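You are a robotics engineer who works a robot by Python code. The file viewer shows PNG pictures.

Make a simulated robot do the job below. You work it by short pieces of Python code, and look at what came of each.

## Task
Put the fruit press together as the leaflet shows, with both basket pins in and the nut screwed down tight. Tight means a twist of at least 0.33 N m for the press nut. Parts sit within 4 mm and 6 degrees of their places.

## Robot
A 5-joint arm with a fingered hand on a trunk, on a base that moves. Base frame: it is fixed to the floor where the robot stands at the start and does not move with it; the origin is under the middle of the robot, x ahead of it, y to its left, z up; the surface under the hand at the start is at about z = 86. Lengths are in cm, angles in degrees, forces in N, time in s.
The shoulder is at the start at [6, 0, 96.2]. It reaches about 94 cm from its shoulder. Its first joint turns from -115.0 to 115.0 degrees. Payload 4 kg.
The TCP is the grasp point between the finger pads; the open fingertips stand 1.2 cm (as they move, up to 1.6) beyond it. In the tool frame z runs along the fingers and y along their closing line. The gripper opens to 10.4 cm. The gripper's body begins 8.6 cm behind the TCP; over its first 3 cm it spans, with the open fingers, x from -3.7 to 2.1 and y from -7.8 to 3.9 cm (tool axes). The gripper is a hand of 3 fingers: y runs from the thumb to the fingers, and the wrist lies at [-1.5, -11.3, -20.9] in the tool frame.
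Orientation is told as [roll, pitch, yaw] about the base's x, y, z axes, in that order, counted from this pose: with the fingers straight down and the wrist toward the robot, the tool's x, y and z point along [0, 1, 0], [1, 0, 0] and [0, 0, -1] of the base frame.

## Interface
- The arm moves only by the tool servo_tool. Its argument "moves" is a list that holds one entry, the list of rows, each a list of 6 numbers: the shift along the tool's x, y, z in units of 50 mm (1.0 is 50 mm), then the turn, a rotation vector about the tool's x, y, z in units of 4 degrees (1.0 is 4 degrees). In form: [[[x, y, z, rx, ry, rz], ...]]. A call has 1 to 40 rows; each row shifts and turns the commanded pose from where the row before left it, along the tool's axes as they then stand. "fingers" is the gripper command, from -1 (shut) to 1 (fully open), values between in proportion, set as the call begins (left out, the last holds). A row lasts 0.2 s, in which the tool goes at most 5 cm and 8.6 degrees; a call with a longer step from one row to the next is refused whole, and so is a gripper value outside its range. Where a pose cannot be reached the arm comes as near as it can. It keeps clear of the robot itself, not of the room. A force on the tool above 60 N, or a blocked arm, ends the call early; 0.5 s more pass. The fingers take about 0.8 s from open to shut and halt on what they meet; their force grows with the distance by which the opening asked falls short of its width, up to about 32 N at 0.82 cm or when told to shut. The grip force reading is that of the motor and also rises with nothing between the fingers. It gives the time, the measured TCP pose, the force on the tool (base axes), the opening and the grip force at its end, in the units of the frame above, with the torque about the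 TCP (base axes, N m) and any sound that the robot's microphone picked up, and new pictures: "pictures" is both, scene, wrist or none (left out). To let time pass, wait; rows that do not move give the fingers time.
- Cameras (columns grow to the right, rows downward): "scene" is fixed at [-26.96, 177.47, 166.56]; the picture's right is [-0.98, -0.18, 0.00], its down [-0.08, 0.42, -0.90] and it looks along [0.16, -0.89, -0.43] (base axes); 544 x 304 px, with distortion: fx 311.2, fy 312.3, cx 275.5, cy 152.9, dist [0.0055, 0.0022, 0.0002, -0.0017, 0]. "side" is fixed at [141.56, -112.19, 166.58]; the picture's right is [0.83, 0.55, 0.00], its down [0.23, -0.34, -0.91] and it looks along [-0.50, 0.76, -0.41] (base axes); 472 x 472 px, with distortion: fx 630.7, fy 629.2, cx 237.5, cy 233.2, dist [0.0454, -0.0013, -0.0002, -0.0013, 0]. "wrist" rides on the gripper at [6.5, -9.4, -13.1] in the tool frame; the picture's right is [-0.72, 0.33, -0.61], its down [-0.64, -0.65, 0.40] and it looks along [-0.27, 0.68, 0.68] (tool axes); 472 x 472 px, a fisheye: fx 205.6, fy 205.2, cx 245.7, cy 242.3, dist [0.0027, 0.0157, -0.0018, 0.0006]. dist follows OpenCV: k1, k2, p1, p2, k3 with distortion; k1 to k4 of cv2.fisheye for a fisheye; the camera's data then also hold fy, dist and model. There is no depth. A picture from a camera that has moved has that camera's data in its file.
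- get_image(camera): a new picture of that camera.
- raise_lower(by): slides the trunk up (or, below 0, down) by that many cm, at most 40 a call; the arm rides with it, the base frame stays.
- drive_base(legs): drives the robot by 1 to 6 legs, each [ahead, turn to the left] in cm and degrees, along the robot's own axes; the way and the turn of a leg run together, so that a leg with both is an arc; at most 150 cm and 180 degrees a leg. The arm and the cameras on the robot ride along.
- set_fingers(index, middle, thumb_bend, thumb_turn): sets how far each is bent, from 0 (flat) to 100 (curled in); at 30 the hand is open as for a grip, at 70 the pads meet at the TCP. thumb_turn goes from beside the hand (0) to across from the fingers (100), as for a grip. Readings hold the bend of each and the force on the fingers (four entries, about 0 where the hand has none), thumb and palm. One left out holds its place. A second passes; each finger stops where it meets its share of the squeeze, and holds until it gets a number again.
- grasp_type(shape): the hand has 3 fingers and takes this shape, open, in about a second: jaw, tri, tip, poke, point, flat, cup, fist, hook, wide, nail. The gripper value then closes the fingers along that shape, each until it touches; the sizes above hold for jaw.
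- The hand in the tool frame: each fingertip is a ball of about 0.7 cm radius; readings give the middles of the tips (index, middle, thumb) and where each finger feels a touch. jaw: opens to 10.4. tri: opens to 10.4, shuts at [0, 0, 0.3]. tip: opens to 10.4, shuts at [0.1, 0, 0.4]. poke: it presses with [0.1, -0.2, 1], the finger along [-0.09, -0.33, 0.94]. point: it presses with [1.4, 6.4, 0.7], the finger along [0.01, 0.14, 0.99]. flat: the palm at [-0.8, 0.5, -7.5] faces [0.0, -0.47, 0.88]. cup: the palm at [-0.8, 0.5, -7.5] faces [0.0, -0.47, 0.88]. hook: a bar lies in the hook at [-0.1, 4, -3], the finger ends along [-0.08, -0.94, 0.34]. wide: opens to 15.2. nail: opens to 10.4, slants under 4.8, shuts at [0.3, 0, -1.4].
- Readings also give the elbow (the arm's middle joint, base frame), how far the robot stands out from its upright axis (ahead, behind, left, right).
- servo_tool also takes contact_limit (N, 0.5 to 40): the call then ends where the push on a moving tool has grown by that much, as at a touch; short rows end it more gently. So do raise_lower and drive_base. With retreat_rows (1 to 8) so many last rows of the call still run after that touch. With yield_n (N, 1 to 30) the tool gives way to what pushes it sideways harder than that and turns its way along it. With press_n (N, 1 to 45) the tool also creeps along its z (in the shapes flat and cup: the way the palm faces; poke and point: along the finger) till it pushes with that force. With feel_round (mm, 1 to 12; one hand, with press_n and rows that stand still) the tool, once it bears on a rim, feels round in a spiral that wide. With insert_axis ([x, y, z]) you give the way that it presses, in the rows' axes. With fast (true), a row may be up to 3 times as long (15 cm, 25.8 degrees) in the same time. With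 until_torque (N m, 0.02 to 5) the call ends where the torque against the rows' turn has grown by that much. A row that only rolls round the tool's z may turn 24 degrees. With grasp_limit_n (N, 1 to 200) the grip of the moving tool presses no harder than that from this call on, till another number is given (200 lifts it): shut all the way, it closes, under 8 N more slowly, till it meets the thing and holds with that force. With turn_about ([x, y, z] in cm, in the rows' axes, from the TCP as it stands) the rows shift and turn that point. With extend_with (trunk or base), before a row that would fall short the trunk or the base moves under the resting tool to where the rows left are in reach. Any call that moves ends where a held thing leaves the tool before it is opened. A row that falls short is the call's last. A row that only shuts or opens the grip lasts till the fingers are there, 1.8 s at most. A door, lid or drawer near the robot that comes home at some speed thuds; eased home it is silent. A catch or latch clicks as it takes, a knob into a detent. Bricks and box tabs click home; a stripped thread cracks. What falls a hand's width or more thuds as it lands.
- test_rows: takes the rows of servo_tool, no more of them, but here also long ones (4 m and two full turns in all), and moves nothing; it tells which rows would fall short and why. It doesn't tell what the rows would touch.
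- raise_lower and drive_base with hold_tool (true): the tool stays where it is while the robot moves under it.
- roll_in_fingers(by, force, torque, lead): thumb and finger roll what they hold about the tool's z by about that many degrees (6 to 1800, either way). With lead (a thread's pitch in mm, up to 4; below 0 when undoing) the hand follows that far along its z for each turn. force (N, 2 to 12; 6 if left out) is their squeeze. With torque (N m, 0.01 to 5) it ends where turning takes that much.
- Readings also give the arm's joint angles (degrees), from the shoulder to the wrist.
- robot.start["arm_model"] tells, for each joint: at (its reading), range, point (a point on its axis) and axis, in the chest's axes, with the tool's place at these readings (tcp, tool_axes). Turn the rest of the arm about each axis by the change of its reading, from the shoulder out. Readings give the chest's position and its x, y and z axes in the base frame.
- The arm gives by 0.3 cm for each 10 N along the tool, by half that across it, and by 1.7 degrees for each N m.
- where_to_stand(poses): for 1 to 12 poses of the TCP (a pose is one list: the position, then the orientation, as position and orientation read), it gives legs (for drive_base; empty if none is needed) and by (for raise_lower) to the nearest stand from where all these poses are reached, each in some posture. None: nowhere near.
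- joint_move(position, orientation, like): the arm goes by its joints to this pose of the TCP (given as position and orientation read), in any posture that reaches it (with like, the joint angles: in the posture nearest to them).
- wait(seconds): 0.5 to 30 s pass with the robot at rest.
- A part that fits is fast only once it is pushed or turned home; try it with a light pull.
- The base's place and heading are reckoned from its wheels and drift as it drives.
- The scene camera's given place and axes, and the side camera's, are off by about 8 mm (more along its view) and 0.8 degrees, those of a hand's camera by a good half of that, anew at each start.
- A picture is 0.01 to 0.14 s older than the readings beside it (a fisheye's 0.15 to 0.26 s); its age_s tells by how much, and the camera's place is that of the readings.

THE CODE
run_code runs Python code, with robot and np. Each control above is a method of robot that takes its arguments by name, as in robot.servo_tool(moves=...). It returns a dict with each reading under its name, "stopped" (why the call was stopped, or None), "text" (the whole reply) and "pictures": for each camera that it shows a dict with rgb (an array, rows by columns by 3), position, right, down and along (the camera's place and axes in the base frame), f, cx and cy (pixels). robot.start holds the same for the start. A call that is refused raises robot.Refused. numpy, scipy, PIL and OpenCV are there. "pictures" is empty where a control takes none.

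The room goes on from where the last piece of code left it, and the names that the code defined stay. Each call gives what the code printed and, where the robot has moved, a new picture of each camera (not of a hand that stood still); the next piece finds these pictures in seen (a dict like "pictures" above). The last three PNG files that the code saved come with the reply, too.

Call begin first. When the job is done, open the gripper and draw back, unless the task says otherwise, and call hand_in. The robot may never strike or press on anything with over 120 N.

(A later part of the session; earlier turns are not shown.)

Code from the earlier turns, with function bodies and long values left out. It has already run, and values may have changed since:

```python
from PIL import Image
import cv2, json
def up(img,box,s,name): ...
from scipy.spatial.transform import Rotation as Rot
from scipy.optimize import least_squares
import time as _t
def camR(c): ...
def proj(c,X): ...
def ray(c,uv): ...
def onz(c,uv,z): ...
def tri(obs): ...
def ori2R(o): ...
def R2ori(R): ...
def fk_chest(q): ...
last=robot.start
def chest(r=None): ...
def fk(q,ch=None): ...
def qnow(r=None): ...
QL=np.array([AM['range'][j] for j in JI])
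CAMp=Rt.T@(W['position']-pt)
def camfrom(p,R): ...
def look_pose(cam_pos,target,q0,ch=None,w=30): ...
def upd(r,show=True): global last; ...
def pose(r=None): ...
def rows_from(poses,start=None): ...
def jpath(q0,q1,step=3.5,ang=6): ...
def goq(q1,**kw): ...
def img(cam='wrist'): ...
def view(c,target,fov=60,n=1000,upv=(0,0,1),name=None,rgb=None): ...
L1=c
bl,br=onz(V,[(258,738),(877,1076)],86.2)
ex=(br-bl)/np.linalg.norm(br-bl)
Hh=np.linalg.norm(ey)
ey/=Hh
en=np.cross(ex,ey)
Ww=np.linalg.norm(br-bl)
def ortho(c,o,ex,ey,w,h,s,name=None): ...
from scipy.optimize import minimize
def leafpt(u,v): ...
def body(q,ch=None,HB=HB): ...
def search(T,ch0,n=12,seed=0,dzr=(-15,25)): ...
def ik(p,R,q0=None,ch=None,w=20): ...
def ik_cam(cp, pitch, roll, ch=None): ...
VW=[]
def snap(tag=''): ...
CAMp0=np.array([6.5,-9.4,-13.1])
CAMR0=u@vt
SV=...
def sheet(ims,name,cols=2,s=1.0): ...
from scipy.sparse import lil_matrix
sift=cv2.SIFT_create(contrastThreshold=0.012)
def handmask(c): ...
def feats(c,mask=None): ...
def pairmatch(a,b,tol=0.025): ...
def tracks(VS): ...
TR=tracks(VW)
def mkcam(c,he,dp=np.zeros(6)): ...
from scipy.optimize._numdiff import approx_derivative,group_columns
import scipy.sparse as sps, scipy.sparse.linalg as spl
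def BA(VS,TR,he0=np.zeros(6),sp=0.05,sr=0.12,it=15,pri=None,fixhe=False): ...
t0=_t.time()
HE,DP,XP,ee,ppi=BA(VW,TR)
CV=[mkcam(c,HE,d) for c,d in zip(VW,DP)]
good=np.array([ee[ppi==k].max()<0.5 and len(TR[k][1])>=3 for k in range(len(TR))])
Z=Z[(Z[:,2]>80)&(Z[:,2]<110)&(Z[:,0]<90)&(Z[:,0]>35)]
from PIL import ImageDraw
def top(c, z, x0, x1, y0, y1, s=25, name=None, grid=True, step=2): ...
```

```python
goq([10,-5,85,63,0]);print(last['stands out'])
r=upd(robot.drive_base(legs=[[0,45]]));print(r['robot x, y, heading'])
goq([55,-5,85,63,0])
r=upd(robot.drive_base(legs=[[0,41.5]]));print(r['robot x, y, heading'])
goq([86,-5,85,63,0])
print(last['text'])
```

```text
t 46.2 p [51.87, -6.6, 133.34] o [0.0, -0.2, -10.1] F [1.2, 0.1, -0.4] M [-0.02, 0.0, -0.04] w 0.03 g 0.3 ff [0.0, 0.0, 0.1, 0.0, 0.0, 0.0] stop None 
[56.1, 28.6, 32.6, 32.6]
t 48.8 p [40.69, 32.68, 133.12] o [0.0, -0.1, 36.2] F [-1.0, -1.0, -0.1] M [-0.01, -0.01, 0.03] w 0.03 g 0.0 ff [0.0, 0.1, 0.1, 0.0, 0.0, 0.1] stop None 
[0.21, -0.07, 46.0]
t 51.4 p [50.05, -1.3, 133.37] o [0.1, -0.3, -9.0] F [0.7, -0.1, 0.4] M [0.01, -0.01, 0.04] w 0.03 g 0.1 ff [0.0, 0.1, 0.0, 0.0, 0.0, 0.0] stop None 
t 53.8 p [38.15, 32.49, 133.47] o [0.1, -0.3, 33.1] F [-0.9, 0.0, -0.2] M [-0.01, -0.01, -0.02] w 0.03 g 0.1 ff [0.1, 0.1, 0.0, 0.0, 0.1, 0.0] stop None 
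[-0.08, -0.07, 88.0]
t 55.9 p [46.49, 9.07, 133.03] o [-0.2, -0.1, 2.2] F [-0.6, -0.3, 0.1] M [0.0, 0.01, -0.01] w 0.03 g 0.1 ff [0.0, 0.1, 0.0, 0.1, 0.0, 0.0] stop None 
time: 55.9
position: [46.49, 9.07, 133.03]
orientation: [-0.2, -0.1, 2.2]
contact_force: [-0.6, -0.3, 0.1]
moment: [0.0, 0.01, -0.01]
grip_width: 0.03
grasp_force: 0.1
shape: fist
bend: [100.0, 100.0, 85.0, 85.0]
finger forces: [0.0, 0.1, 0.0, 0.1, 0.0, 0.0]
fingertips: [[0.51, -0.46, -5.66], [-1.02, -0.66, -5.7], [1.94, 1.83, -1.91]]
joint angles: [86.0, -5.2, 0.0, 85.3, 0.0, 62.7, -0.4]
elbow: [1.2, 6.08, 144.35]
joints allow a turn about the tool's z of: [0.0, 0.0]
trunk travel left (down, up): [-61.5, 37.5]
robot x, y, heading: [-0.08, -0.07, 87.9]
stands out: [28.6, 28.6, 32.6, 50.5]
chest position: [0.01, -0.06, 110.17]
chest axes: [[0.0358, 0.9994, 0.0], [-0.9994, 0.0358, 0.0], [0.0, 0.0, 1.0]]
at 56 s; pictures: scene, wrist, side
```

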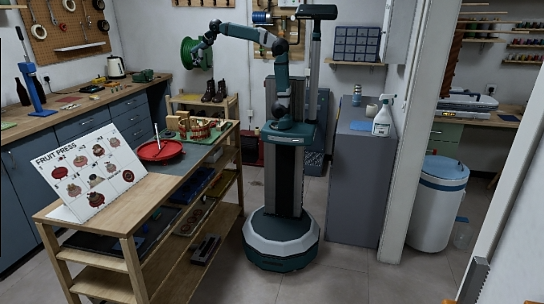

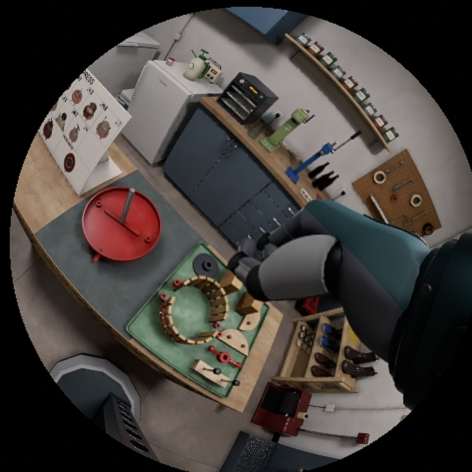

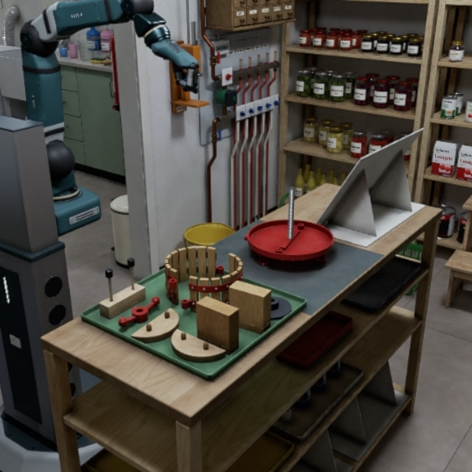

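```python
G=np.zeros(3)  # odometry -> world: dx, dy, yaw(rad)
def GR(): return Rot.from_rotvec([0,0,G[2]]).as_matrix()
def pose(r=None):
    r=r or last
    return GR()@np.array(r['position'],float)+[G[0],G[1],0],GR()@ori2R(r['orientation'])
def chest(r=None):
    r=r or last
    return GR()@np.array(r['chest position'])+[G[0],G[1],0],GR()@np.array(r['chest axes']).T
def snap(tag=''):
    r=robot.get_image(camera='wrist');c=r['pictures']['wrist'];c['tag']=tag
    M=camR(c);u,s,vt=np.linalg.svd(M);M=u@vt
    c['Ro']=M@CAMR0.T;c['po']=np.array(c['position'])-c['Ro']@CAMp0
    c['Rt']=GR()@c['Ro'];c['pt']=GR()@c['po']+[G[0],G[1],0]
    c=mkcam(c,HE);VW.append(c);return c
MAP=[]
def buildmap(VS,TR,XP,ee,ppi):
    global MAP
    per={}
    mx=np.zeros(len(TR));np.maximum.at(mx,ppi,ee)
    for k,(X,ob) in enumerate(TR):
        if mx[k]>0.6: continue
        rs=np.array([ray(VS[i],u)[0] for i,u in ob])
        if np.degrees(np.arccos(np.clip((rs@rs.T).min(),-1,1)))<6: continue
        for i,u in ob:
            for j in np.where(np.linalg.norm(VS[i]['fu']-u,axis=1)<0.8)[0]: per.setdefault(i,[]).append((XP[k],VS[i]['fd'][j]))
    MAP=(np.array([x for v in per.values() for x,d in v]),np.array([d for v in per.values() for x,d in v],np.float32));print(len(MAP[0]))
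buildmap(CV,TR,XP,ee,ppi)
def mapmatch(c,gate):
    if 'fu' not in c: c['fu'],c['fd']=feats(c)
    pr=proj(c,MAP[0]);sim=c['fd']@MAP[1].T
    from scipy.spatial.distance import cdist
    sim[cdist(c['fu'],pr)>gate]=0
    j=sim.argmax(1);s=sim.max(1);ok=s>0.93
    U=c['fu'][ok];X=MAP[0][j[ok]]
    _,k=np.unique(X,axis=0,return_index=True)
    return U[k],X[k]
def refine(c,gate=6,sp=0.07,sr=0.12,show=True):
    U,X=mapmatch(c,gate);x=np.zeros(6)
    for cc in (3,1.5,0.8,0.5):
        def f(x):
            r=proj(mkcam(c,HE,x),X)-U;n=np.linalg.norm(r,axis=1,keepdims=True)+1e-9
            return np.r_[(r/n*cc*np.sqrt(np.log1p((n/cc)**2))/0.5).ravel(),x/np.r_[[sp]*3,[np.radians(sr)]*3]]
        x=least_squares(f,x).x
    e=np.linalg.norm(proj(mkcam(c,HE,x),X)-U,axis=1)
    if show: print('refine n',len(e),'inl',(e<1).sum(),'near',((e<1)&(X[:,2]>80)&(X[:,0]<90)&(X[:,0]>35)).sum(),'d',x[:3],np.degrees(x[3:]))
    return mkcam(c,HE,x),x
def reloc(cs,gate=25):
    global G
    if isinstance(cs,dict): cs=[cs]
    def cam(c,g):
        Rg=Rot.from_rotvec([0,0,g[2]]).as_matrix();c['Rt']=Rg@c['Ro'];c['pt']=Rg@c['po']+[g[0],g[1],0];return mkcam(c,HE)
    g=G.copy()
    for gt,ccs in ((gate,(8,4,2,1)),(4,(1,0.6))):
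        for c in cs:
            if 'fu' not in c: c['fu'],c['fd']=feats(c)
        M=[mapmatch(cam(c,g),gt) for c in cs]
        for cc in ccs:
            def f(g):
                r=np.vstack([proj(cam(c,g),X)-U for c,(U,X) in zip(cs,M)]);n=np.linalg.norm(r,axis=1,keepdims=True)+1e-9
                return (r/n*cc*np.sqrt(np.log1p((n/cc)**2))).ravel()
            g=least_squares(f,g,x_scale=[1,1,.02]).x
    e=np.concatenate([np.linalg.norm(proj(cam(c,g),X)-U,axis=1) for c,(U,X) in zip(cs,M)])
    p0=pose()[0];G=g
    for c in cs: c.update(cam(c,g))
    print('reloc n',len(e),'inl',(e<1).sum(),'med',np.median(e).round(2),'G',G[:2],np.degrees(G[2]).round(2),'tcp shift',pose()[0]-p0)
c=snap();reloc(c);refine(c)
r=upd(robot.drive_base(legs=[[55,0]]));print(r['robot x, y, heading'])
robot.wait(seconds=0.5);c=snap();reloc(c);refine(c);print(chest())
```

```text
3009
reloc n 57 inl 35 med 0.88 G [-0.31  0.76] -0.21 tcp shift [-0.27  0.59  0.  ]
refine n 57 inl 39 near 8 d [ 0.03 -0.06 -0.02] [0.13 0.06 0.01]
t 59.1 p [48.32, 63.87, 133.21] o [0.1, -0.1, 2.1] F [-0.3, -1.0, 0.7] M [0.01, 0.0, 0.0] w 0.03 g 0.0 ff [0.1, 0.1, 0.0, 0.1, 0.1, 0.0] stop None 
[1.83, 54.89, 88.3]
reloc n 13 inl 12 med 0.38 G [ 0.18 -0.53] 0.05 tcp shift [ 0.2  -1.08  0.  ]
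refine n 14 inl 12 near 2 d [-0.   -0.    0.01] [-0.01 -0.01 -0.01]
(array([  1.92,  54.38, 110.17]), array([[ 0.03, -1.  ,  0.  ],
       [ 1.  ,  0.03, -0.  ],
       [ 0.  ,  0.  ,  1.  ]]))
at 60 s; pictures: scene, wrist, side
```

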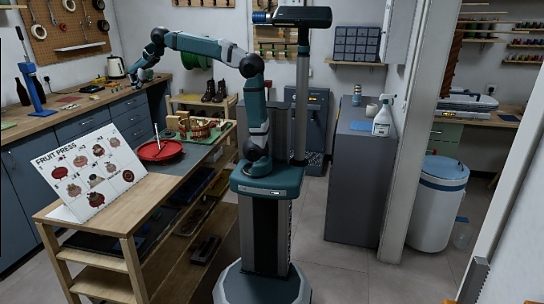

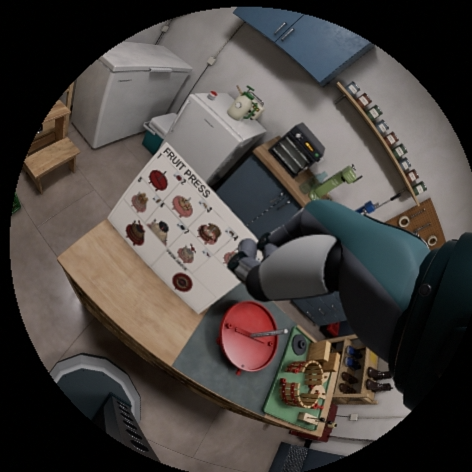

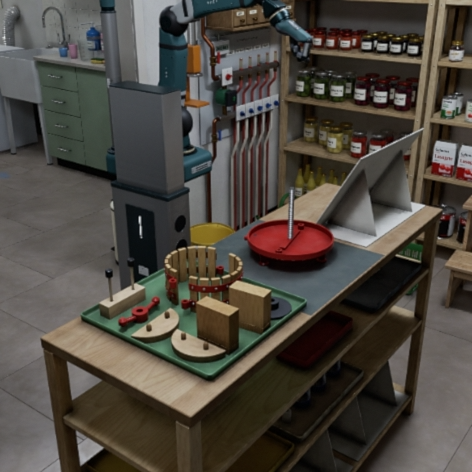

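```python
M_=camR(L1);u,s,vt=np.linalg.svd(M_);L1['Rt']=(u@vt)@CAMR0.T;L1['pt']=np.array(L1['position'])-L1['Rt']@CAMp0;L1c=mkcam(L1,HE)
cn=VW[-1]
ims=[ortho(c,bl-ex*3-ey*3,ex,ey,Ww+6,Hh+6,15) for c in (L1c,CV[0],cn)]
sheet(ims,'a.png',2)
g=[cv2.cvtColor(i,cv2.COLOR_RGB2GRAY) for i in ims]
k0,d0=sift.detectAndCompute(g[0],None);k2,d2=sift.detectAndCompute(g[2],None)
Xs=[]
for m,n in cv2.BFMatcher().knnMatch(d0,d2,k=2):
    a,b=np.array(k0[m.queryIdx].pt),np.array(k2[m.trainIdx].pt)
    if m.distance<0.8*n.distance and np.linalg.norm(a-b)<40:
        f=lambda p: bl-ex*3-ey*3+ex*p[0]/15+ey*(Hh+6-p[1]/15)
        X,e=tri([(L1c,proj(L1c,f(a))[0]),(cn,proj(cn,f(b))[0])])
        if max(e)<2: Xs.append([(X-bl)@ex,(X-bl)@ey,(X-bl)@en])
print(np.array(Xs))
```

```text
[[ 2.32 17.83  1.24]
 [ 3.38 10.68  1.33]
 [ 3.53 14.67  1.28]
 [ 3.09 26.67  0.88]
 [ 3.52 29.2   0.85]
 [ 4.06 20.67  0.95]
 [ 3.96 28.87  0.82]
 [ 4.12 27.86  0.79]
 [ 5.34  6.38  1.39]
 [ 4.64 29.83  0.74]
 [ 5.69 11.03  1.6 ]
 [ 5.01 28.38  0.78]
 [ 5.06 29.25  0.81]
 [ 5.51 28.89  0.78]
 [ 6.11 15.83  1.28]
 [ 6.36 10.76  1.55]
 [ 6.36 10.76  1.55]
 [ 6.11 19.2   1.15]
 [ 6.38 23.21  1.05]
 [ 7.14 10.72  1.54]
 [ 4.28 -0.51 -0.99]
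 [ 6.77 24.04  0.95]
 [ 7.29 15.92  1.39]
 [ 6.58 27.51  0.62]
 [ 7.58 13.53  1.45]
 [ 7.58 13.53  1.45]
 [ 7.58 17.72  1.15]
 [ 7.92 15.08  1.35]
 [ 7.53 24.44  0.92]
 [ 7.53 24.44  0.92]
 [ 7.4  28.36  0.73]
 [ 7.4  28.36  0.73]
 [ 7.42 29.67  0.67]
 [ 8.76 12.88  1.54]
 [ 7.96 29.1   0.71]
 [ 8.16 26.99  0.85]
 [ 8.19 24.03  0.81]
 [ 8.39 28.77  0.79]
 [ 9.36  6.81  1.67]
 [ 9.03 19.35  1.14]
 [ 8.78 27.91  0.84]
 [ 8.77 29.07  0.75]
 [ 9.88 11.06  1.59]
 [ 9.95 14.98  1.61]
 [10.12  8.19  1.75]
 [ 9.3  28.57  0.72]
 [ 9.78 19.58  1.03]
 [10.67 17.73  1.16]
 [10.8  16.58  1.22]
 [10.49 28.72  0.84]
 [11.47  7.97  1.83]
 [11.83  5.29  1.84]
 [10.83 28.47  0.69]
 [11.87  6.32  1.8 ]
 [11.68 10.97  1.55]
 [11.68 10.97  1.55]
 [11.42 17.53  1.15]
 [11.03 29.64  0.58]
 [12.05  9.4   1.6 ]
 [11.39 26.06  0.83]
 [11.86 10.6   1.25]
 [12.75  2.32  2.13]
 [11.87 13.51  0.86]
 [12.51  5.64  1.82]
 [12.51  5.64  1.82]
 [12.61  7.89  1.68]
 [12.61  7.89  1.68]
 [11.77 29.13  0.66]
 [12.7   5.12  1.76]
 [11.87 28.29  0.75]
 [12.51 10.18  1.46]
 [12.28 17.82  1.2 ]
 [12.36 20.85  1.01]
 [12.25 22.77  0.71]
 [12.25 28.81  0.65]
 [12.49 26.21  0.7 ]
 [13.02 17.57  1.16]
 [12.73 27.69  0.76]
 [12.49  4.56  0.67]
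 [13.03 25.18  0.98]
 [13.68  9.31  1.65]
 [13.8   6.57  1.79]
 [13.8   6.57  1.79]
 [13.51 11.54  1.38]
 [13.09 28.15  0.8 ]
 [13.76 28.63  0.99]
 [14.39 10.72  1.5 ]
 [14.5  12.04  1.58]
 [13.97 19.52  0.92]
 [14.41 13.11  1.41]
 [14.41 13.11  1.41]
 [14.3  28.33  0.63]
 [15.22 13.44  1.32]
 [15.88  8.51  1.75]
 [15.27 27.32  0.75]
 [15.42 27.82  0.62]
 [15.43 28.5   0.59]
 [15.76 22.55  0.9 ]
 [15.74 18.04  0.99]
 [16.22 12.37  1.39]
 [15.83 28.09  0.6 ]
 [16.34 22.97  0.85]
 [16.7  19.14  1.15]
 [16.21 29.27  0.48]
 [16.5  23.18  0.84]
 [16.93 22.04  1.  ]
 [16.98 23.46  0.95]
 [16.77 28.32  0.58]
 [17.49 13.32  1.53]
 [17.49 13.32  1.53]
 [17.33 10.55  1.2 ]
 [17.18 17.05  0.97]
 [17.81 22.26  0.92]
 [17.96 19.14  1.04]
 [18.36 12.16  1.49]
 [18.08 24.04  0.85]
 [18.19 28.14  0.78]
 [18.84 22.64  0.92]
 [18.98 22.09  0.97]
 [18.95 24.34  0.86]
 [19.   27.75  0.75]
 [19.58 13.61  1.45]
 [19.28 28.08  0.54]
 [19.87 18.43  1.06]
 [19.8  20.76  0.87]
 [19.96 25.61  0.72]
 [20.42 10.84  1.5 ]
 [20.42 10.84  1.5 ]
 [20.74 25.69  0.81]
 [21.23 26.67  0.81]
 [21.13 25.09  0.56]
 [21.38 26.09  0.63]
 [21.39 26.06  0.43]
 [22.87 26.63  0.64]
 [22.88 25.76  0.71]
 [23.65  9.68  1.66]
 [23.65  9.68  1.66]
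 [25.41  9.6   1.69]
 [26.3  15.2   1.2 ]
 [27.35  9.47  1.4 ]
 [28.01 14.32  1.19]
 [28.17 13.56  1.56]
 [43.46  3.51  1.32]]
at 60 s; pictures: a.png
```

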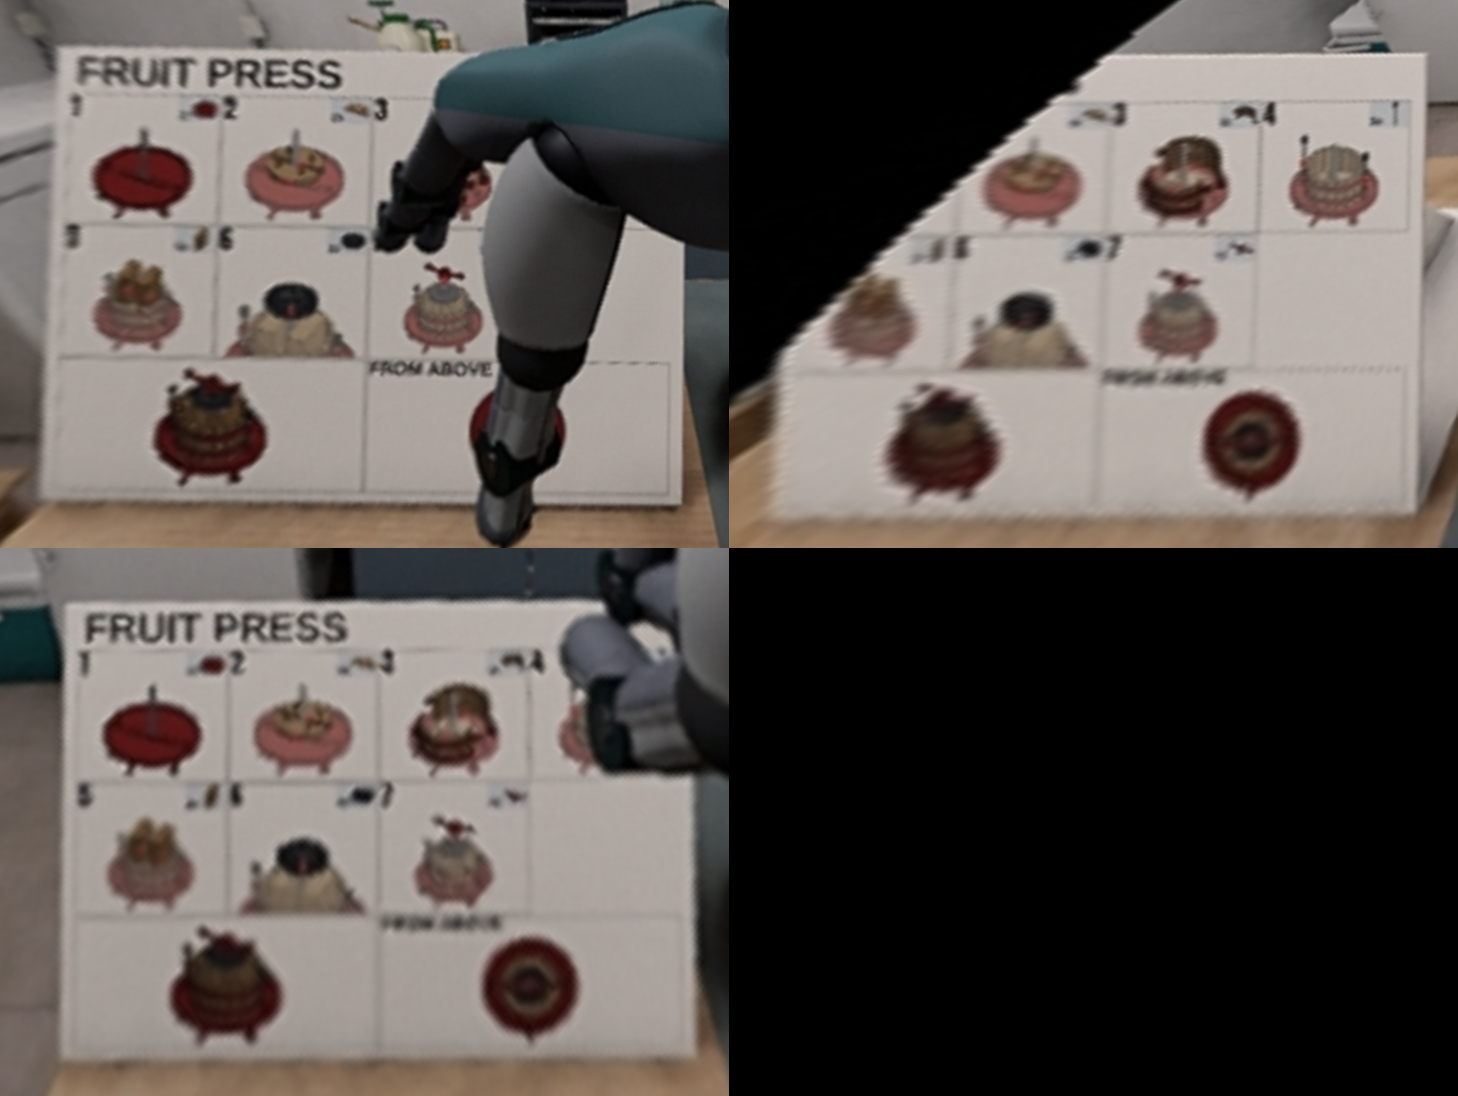

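```python
Xs=np.array(Xs);A=np.c_[Xs[:,:2],np.ones(len(Xs))];co=least_squares(lambda c:A@c-Xs[:,2],np.zeros(3),loss='cauchy',f_scale=.1).x;print(co*100)
f=lambda u,v: bl+ex*u+ey*v+en*(co@[u,v,1])
b0,b1,b2=f(1.2,0.3),f(43,0.3),f(1.2,30)
bl=b0;ex=(b1-b0)/np.linalg.norm(b1-b0);ey=b2-b0;ey-=ex*(ex@ey);ey/=np.linalg.norm(ey);en=np.cross(ex,ey);Ww,Hh=42,29.7;print(bl,ex,ey,en)
PAN={k+1:bl+ex*(6+10*(k%4))+ey*(22.2-8.6*(k//4)) for k in range(7)};PAN[8]=bl+ex*11+ey*5;PAN[9]=bl+ex*31+ey*5
ortho(cn,bl,ex,ey,Ww,Hh,20,'a.png')
SOL={}
for k in (2,3,4,5,6,8,9):
    x,e=search(PAN[k],chest(),n=5,dzr=(-10,10));SOL[k]=x;print(k,x,np.array(e))
```

```text
[ -0.95  -4.84 218.02]
[64.52 92.61 87.49] [-0.09 -1.   -0.  ] [ 0.52 -0.05  0.86] [-0.85  0.08  0.52]
2 [ 72.27  49.95  71.74  52.9  141.37   9.72] [13.48 11.71  0.85  0.03]
3 [ 81.12  40.95  70.56  67.29 130.02  -0.  ] [13.32 11.07  0.8   0.01]
4 [ 90.81  37.68  85.48  49.75 118.37   4.68] [13.59 12.19  0.87  0.01]
5 [ 62.21  57.1   65.37  55.77 148.95   6.95] [13.34 11.16  0.8   0.01]
6 [ 70.61  52.59  80.33  44.84 140.77  10.  ] [13.34 11.2   0.81  0.02]
8 [  57.61   30.85   98.86   -7.89 -121.77   -9.99] [16.27 16.16  1.    0.03]
9 [  80.18   41.43   72.27   89.37 -169.     -8.54] [20.42 15.39  0.71  0.04]
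at 60 s; pictures: a.png
```

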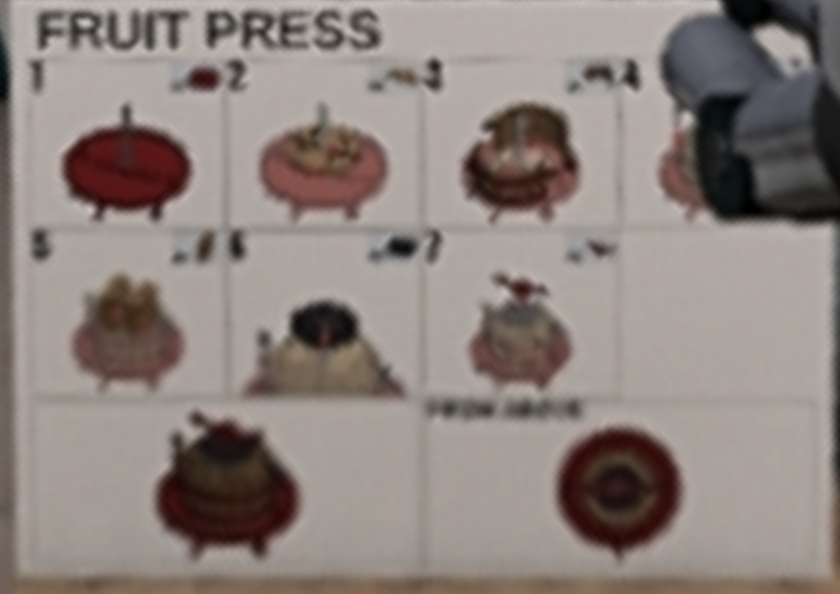

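```python
def leafclear(q0,q1):
    o=[]
    for s in np.linspace(0,1,20):
        B,rr,p,R=body(q0+(q1-q0)*s)
        L=np.c_[(B-bl)@ex,(B-bl)@ey];out=np.maximum(0,np.maximum(-L,L-[Ww,Hh]));d=np.sqrt((out**2).sum(1)+((B-bl)@en)**2)*np.sign((B-bl)@en+out.sum(1))-rr
        dd=np.hypot(np.hypot(B[:,0]-64.4,B[:,1]-32.4),np.maximum(0,B[:,2]-108))-rr
        o.append([d.min(),(B[:,2]-rr).min()-86,dd.min()])
    return np.min(o,0)
def search1(T,x0):
    ch0=chest()
    def ev(x):
        B,rr,p,R=body(x,ch0);c=camfrom(p,R)
        d=c['position']-T;dist=np.linalg.norm(d);inc=d@en/dist
        uv=proj(c,np.array([T+a*ex*4.5+b*ey*4 for a in(-1,1) for b in(-1,1)]))
        pen=np.sum(np.maximum(0,3.5-((B-bl)@en-rr))**2)+np.sum(np.maximum(0,90-(B[:,2]-rr))**2)
        pen+=np.sum(np.maximum(0,np.hypot(uv[:,0]-245,uv[:,1]-242)-220)**2)/50
        pen+=np.sum(np.minimum(np.maximum(0,uv[:,0]-225),np.maximum(0,uv[:,1]-190))**2)/50
        return dist/max(inc,0.05)**0.8+pen*3,dist,inc,pen
    s=minimize(lambda x:ev(x)[0],x0,bounds=[(a+3,b-3) for a,b in QL],method='L-BFGS-B');return s.x,np.array(ev(s.x))
upd(robot.raise_lower(by=5))
goq([75,5,85,70,140])
LP={}
for k in (2,5,6,3,4):
    q,e=search1(PAN[k],SOL[k][:5]);cl=leafclear(qnow(),q);print(k,q,e,cl)
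    if cl.min()<2.5: print('skip');continue
    goq(q);robot.wait(seconds=0.5);LP[k]=snap('leaf%d'%k)
def pan(c,k,s=70): return ortho(c,PAN[k]-ex*5.5-ey*4.7,ex,ey,11,9.4,s)
sheet([pan(LP[k],k) for k in (2,3,4,5) if k in LP],'a.png');sheet([pan(LP[6],6),pan(LP[3],7),pan(LP[5],8),pan(LP[2],1)],'b.png')
```

```text
t 60.9 p [48.18, 63.97, 138.21] o [0.0, -0.1, 2.1] F [-0.8, -0.4, -0.1] M [0.01, 0.0, -0.01] w 0.03 g 0.1 ff [0.0, 0.0, 0.0, 0.1, 0.0, 0.1] stop None 
t 65.7 p [54.1, 74.06, 131.45] o [20.1, 50.5, -112.7] F [-0.9, -0.2, 0.0] M [0.01, 0.02, 0.0] w 0.03 g 0.1 ff [0.1, 0.1, 0.0, 0.1, 0.0, 0.0] stop None 
2 [ 72.16  49.32  63.58  65.42 139.57] [13.64 11.27  0.79  0.01] [ 3.4  12.98 36.39]
t 68.2 p [65.88, 80.26, 100.83] o [1.6, 38.5, -123.0] F [-0.8, 0.1, 0.9] M [-0.02, 0.02, -0.02] w 0.03 g 0.0 ff [0.0, 0.1, 0.1, 0.1, 0.0, 0.0] stop None 
5 [ 62.21  55.87  63.82  58.92 149.18] [13.64 11.22  0.79  0.01] [ 3.16  5.71 36.71]
t 69.9 p [61.98, 90.82, 93.19] o [0.9, 38.2, -122.6] F [1.1, -0.1, 0.6] M [-0.03, 0.03, 0.0] w 0.03 g 0.1 ff [0.1, 0.0, 0.1, 0.0, 0.1, 0.1] stop None 
6 [ 70.55  47.83  79.31  51.22 141.12] [13.64 11.27  0.79  0.01] [ 3.18  5.53 37.63]
t 71.4 p [61.37, 80.47, 93.4] o [1.3, 38.3, -122.7] F [0.2, 0.2, 0.4] M [-0.03, 0.03, 0.03] w 0.03 g 0.1 ff [0.1, 0.0, 0.0, 0.1, 0.0, 0.0] stop None 
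3 [ 81.08  43.64  73.99  60.38 130.99] [13.63 11.33  0.8   0.01] [ 3.02  5.67 26.89]
t 73.1 p [64.93, 70.43, 100.23] o [2.0, 38.3, -122.9] F [-0.1, -0.1, -0.4] M [-0.01, 0.0, -0.04] w 0.03 g 0.0 ff [0.1, 0.1, 0.0, 0.0, 0.1, 0.0] stop None 
4 [ 90.62  41.17  78.54  57.92 121.8 ] [13.63 11.4   0.8   0.01] [ 3.17 12.7  17.38]
t 74.6 p [63.75, 60.25, 100.86] o [2.2, 38.1, -123.1] F [-0.6, 0.0, -0.2] M [0.01, 0.0, 0.02] w 0.03 g 0.1 ff [0.0, 0.0, 0.0, 0.0, 0.0, 0.0] stop None
at 75 s; pictures: scene, wrist, side, a.png, b.png
```

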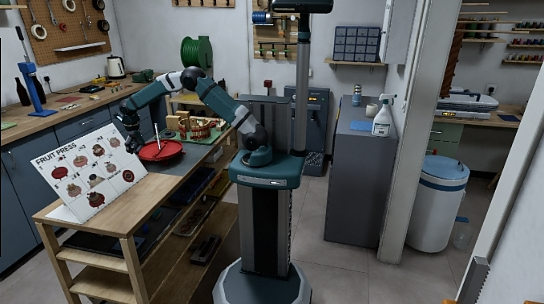

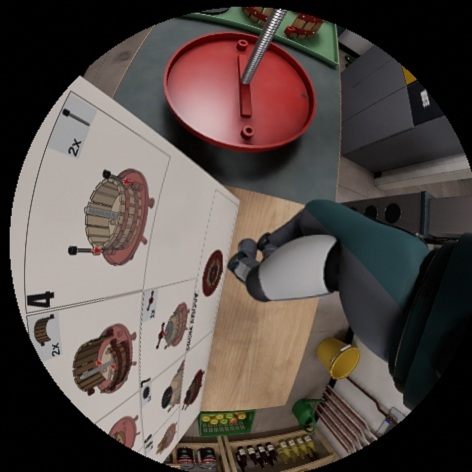

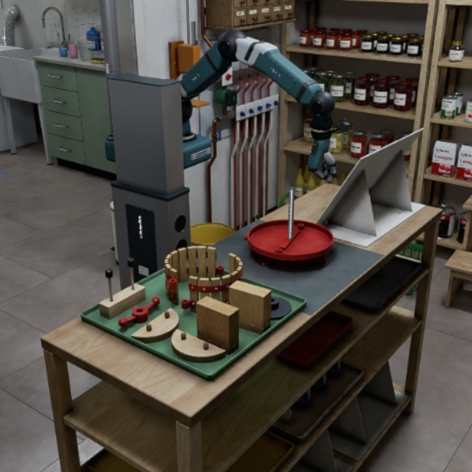

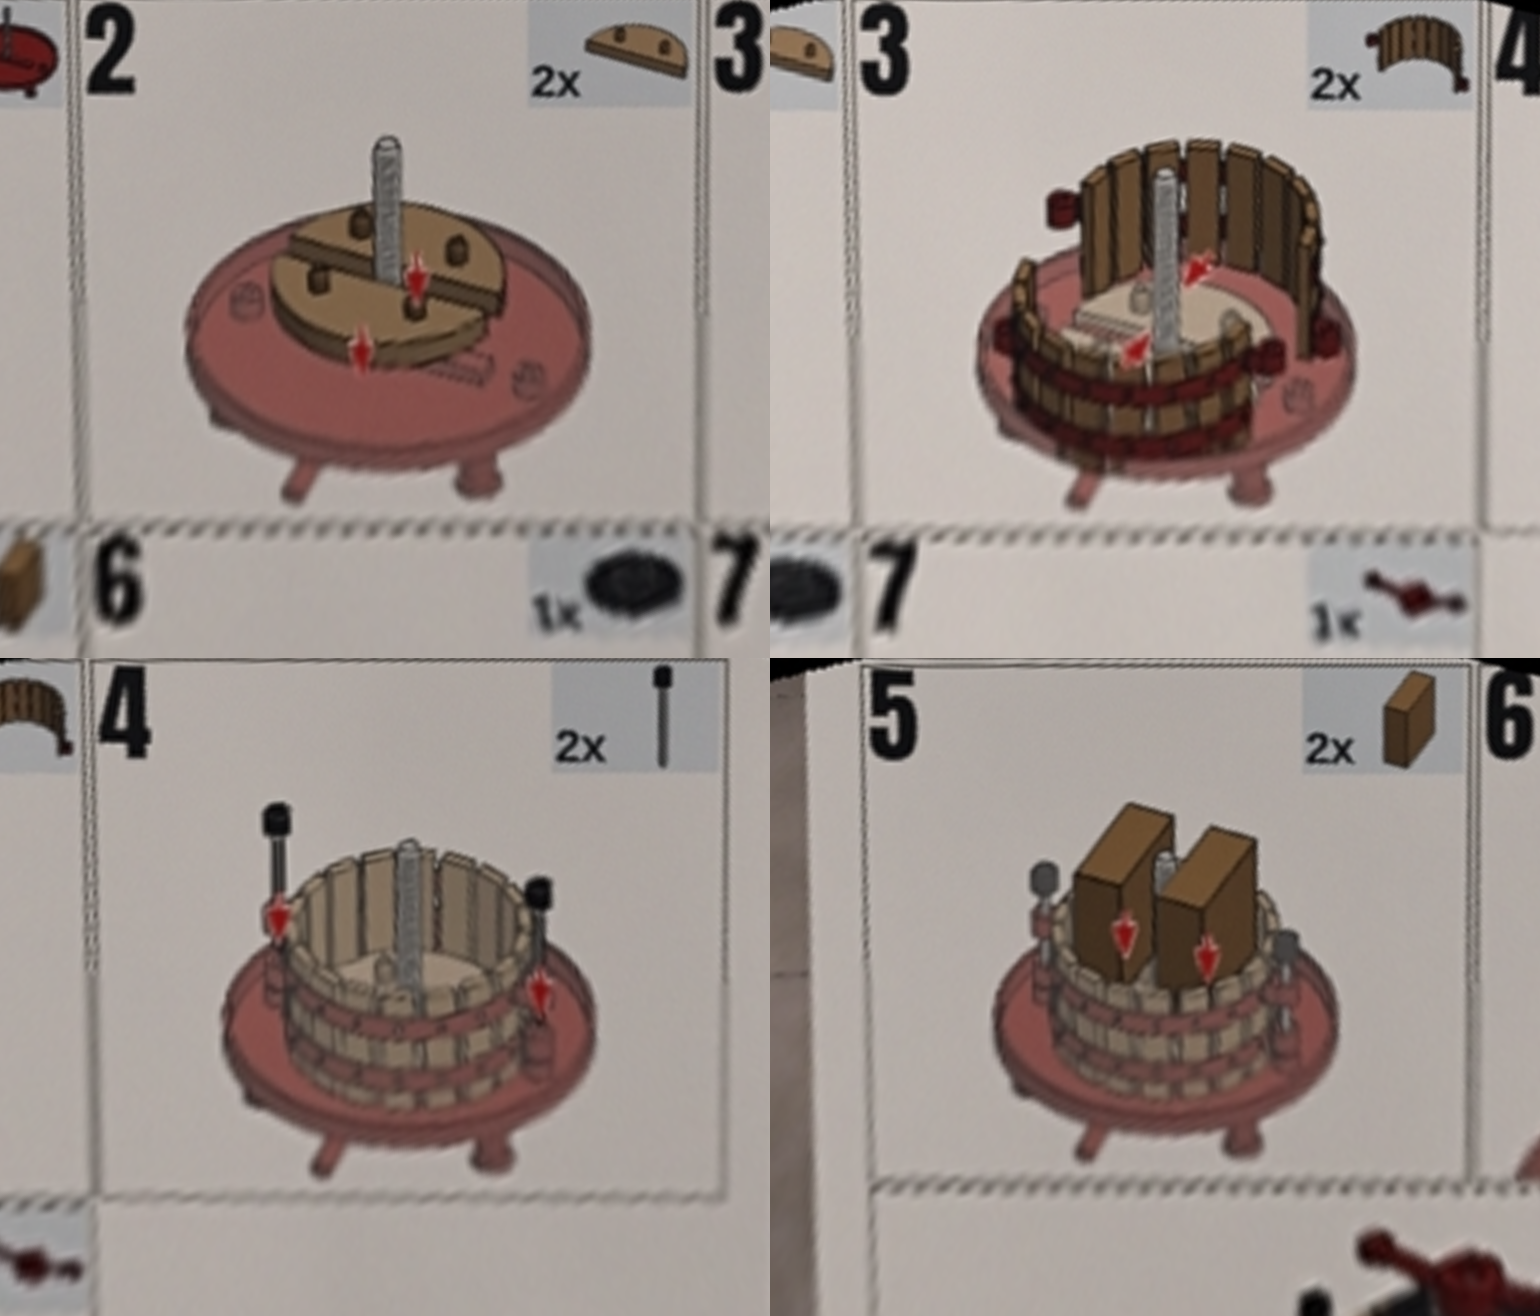

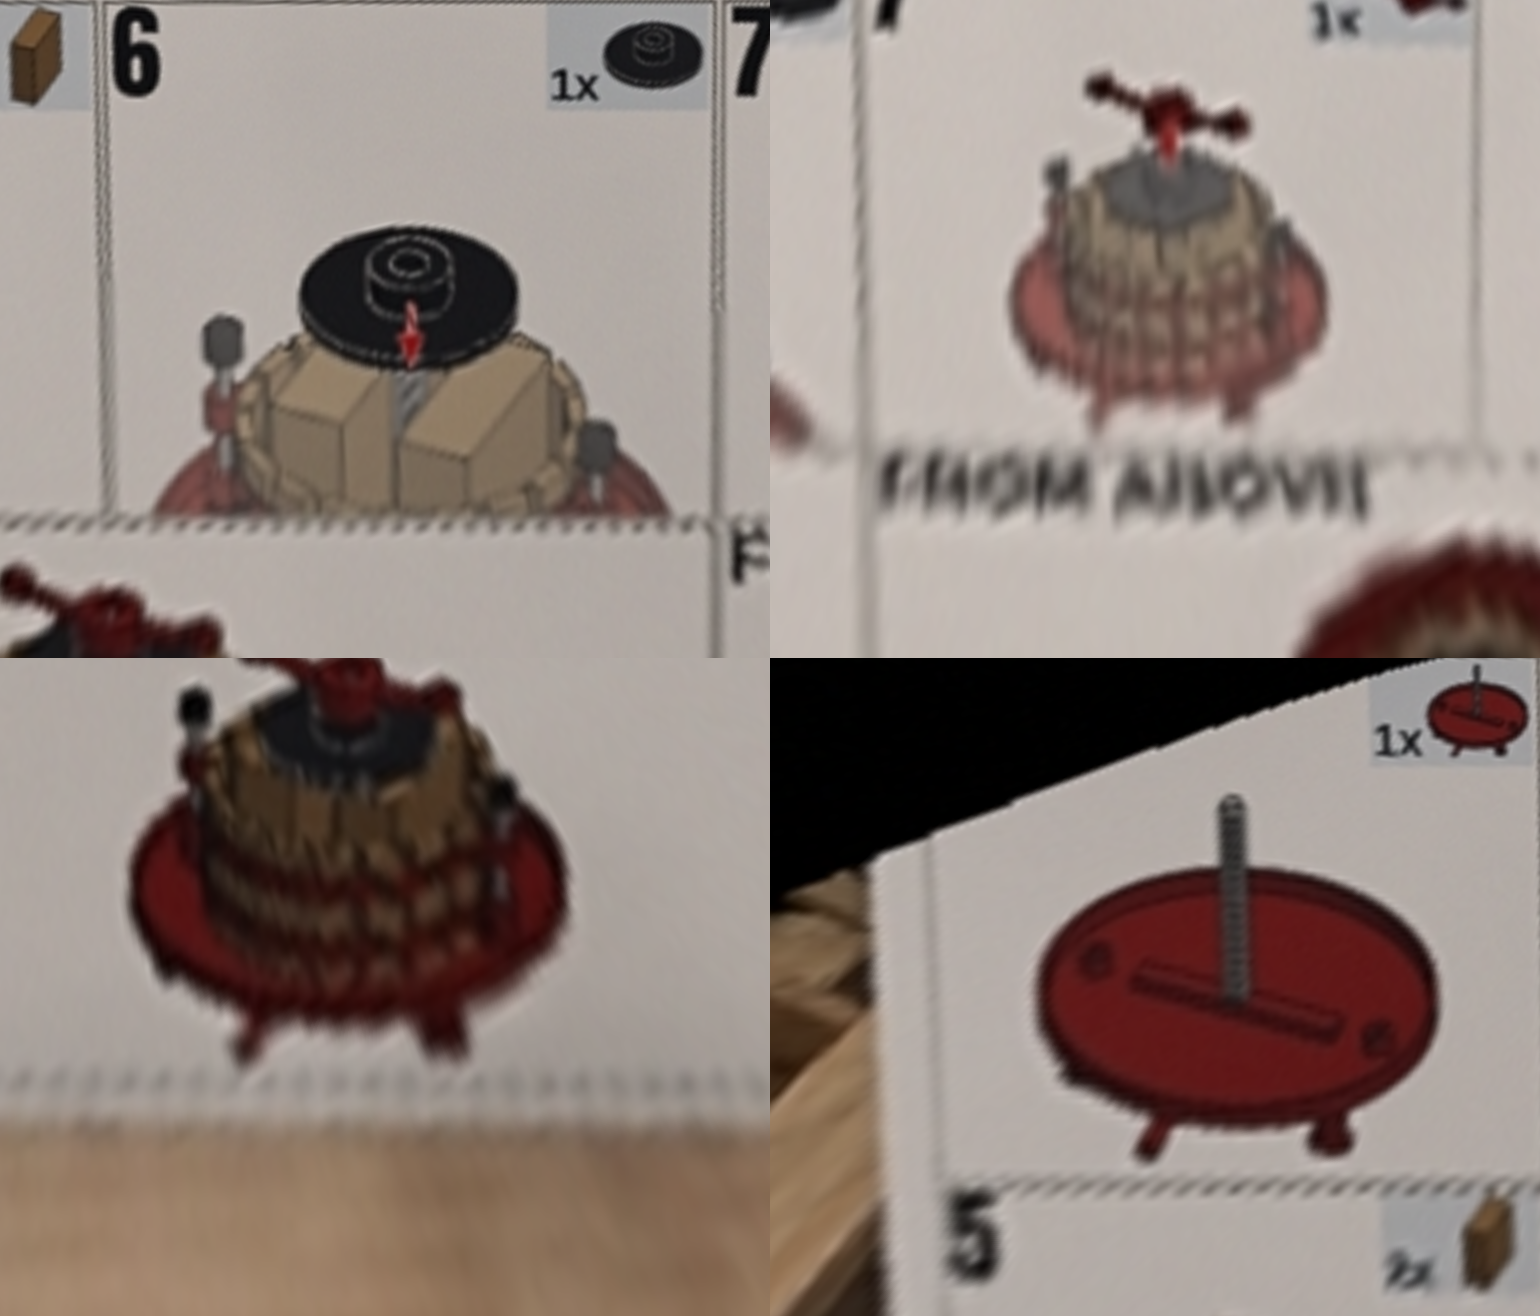

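```python
q,e=search1(PAN[7],[81,45,85,50,131]);cl=leafclear(qnow(),q);print(q,e,cl)
if cl.min()>2.5: goq(q);robot.wait(seconds=0.5);LP[7]=snap('leaf7')
for k in (9,8):
    for x0 in ([75,50,95,0,110],[65,60,85,0,120],[65,60,85,0,-120],[80,45,95,-10,-120]):
        q,e=search1(PAN[k],x0);print(k,q,e,leafclear(qnow(),q))
sheet([pan(LP[7],7),pan(LP[7],9)],'a.png')
```

```text
[ 80.07  43.16  88.37  46.53 131.96] [13.63 11.32  0.8   0.01] [ 3.18  5.54 17.38]
t 76.2 p [60.36, 70.65, 92.94] o [2.0, 38.4, -122.8] F [0.4, 0.2, -0.6] M [0.0, -0.01, 0.02] w 0.03 g 0.1 ff [0.0, 0.1, 0.0, 0.1, 0.0, 0.1] stop None 
9 [ 81.27  47.95  84.59  64.72 169.  ] [19.36 14.33  0.69  0.03] [ 3.29  3.79 24.98]
9 [ 83.22  43.28  92.12  59.41 140.9 ] [19.36 14.42  0.7   0.04] [ 3.38  3.82 25.93]
9 [96.32 41.22 95.91 37.09 14.75] [20.39 18.41  0.89  0.03] [ 1.9   3.83 16.45]
9 [  74.21   37.94  113.06  -13.68 -142.9 ] [18.76 18.52  0.99  0.02] [ 1.68  2.31 28.09]
8 [ 68.92  44.54  87.95  54.84 103.04] [20.1  16.31  0.77  0.  ] [ 3.38  4.12 28.23]
8 [ 61.56  56.73  67.12  72.48 169.  ] [19.06 14.39  0.71  0.04] [ 3.27  3.81 28.23]
8 [ 67.15  53.57 105.8  -78.42 -76.77] [15.06 13.47  0.87  0.01] [-4.05  2.97 28.23]
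8 [ 67.15  53.57 105.8  -78.42 -76.77] [15.06 13.47  0.87  0.01] [-4.05  2.97 28.23]
at 77 s; pictures: scene, wrist, side, a.png
```

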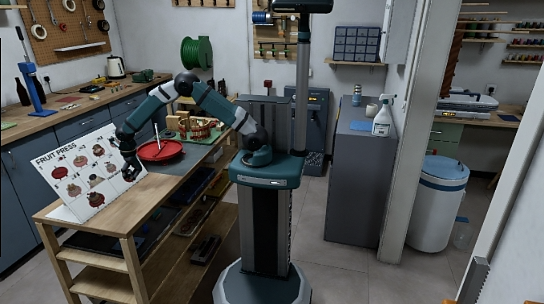

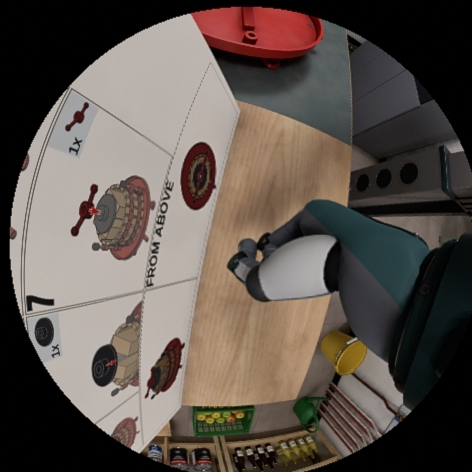

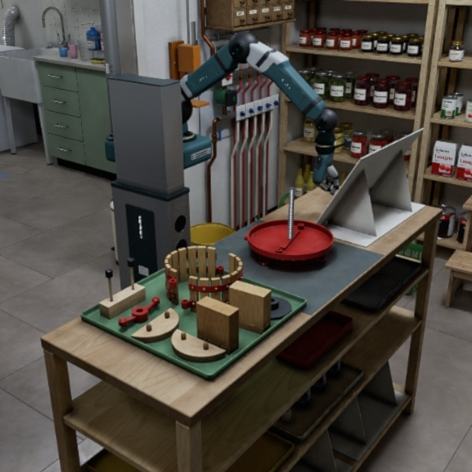

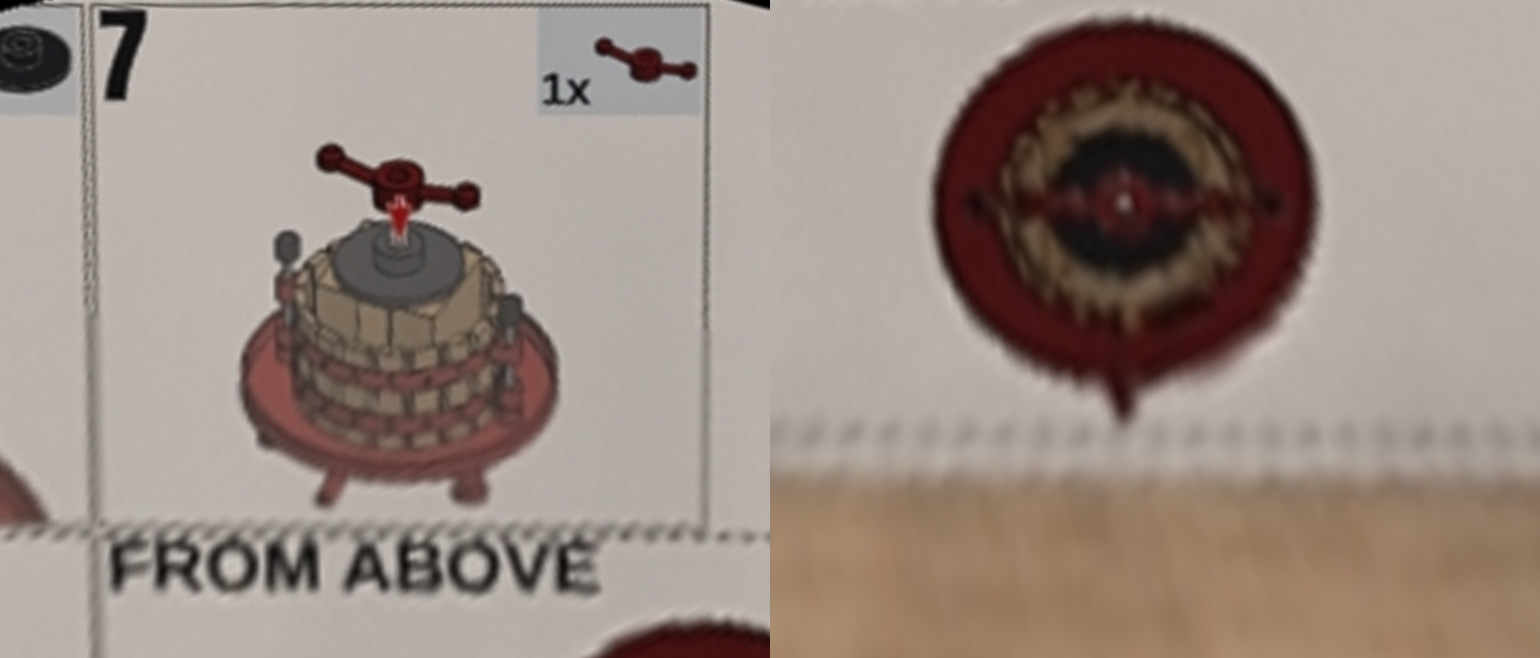

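```python
q=np.array([83.22,43.28,92.12,59.41,140.9]);goq(q);robot.wait(seconds=0.5);LP[9]=snap('leaf9')
ortho(LP[9],PAN[9]-ex*5.5-ey*4.7,ex,ey,11,9.4,100,'a.png')
q=np.array([88,25,90,60,140]);print(leafclear(qnow(),q));goq(q)
for q in ([108,32,95,55,100],[110,45,70,65,30],[110,30,100,45,60]):
    q=np.array(q,float);B,rr,p,R=body(q);print(q,leafclear(qnow(),q),p,p+R@CAMp,proj(camfrom(p,R),[(64.4,32.4,91)]))
```

```text
t 78.0 p [52.96, 66.36, 91.16] o [-10.1, 25.2, -141.3] F [0.4, -0.2, 0.1] M [0.0, 0.01, -0.01] w 0.03 g 0.1 ff [0.1, 0.0, 0.1, 0.0, 0.0, 0.1] stop None 
[ 6.61  4.05 24.65]
t 80.2 p [59.23, 62.09, 109.3] o [4.0, 40.6, -137.2] F [0.4, -0.5, -0.5] M [-0.01, 0.02, 0.02] w 0.03 g 0.1 ff [0.1, 0.1, 0.1, 0.0, 0.0, 0.1] stop None 
[108.  32.  95.  55. 100.] [10.63 12.37 10.25] [53.06 45.34 99.95] [ 58.89  41.49 115.91] [[152.66 143.7 ]]
[110.  45.  70.  65.  30.] [ 7.04 13.81  3.05] [ 57.14  41.56 101.32] [ 62.52  45.09 117.5 ] [[273.11 197.79]]
[110.  30. 100.  45.  60.] [10.41 11.67  9.74] [51.21 44.74 99.21] [ 56.31  45.64 115.84] [[228.9  135.06]]
at 80 s; pictures: scene, wrist, side, a.png
```

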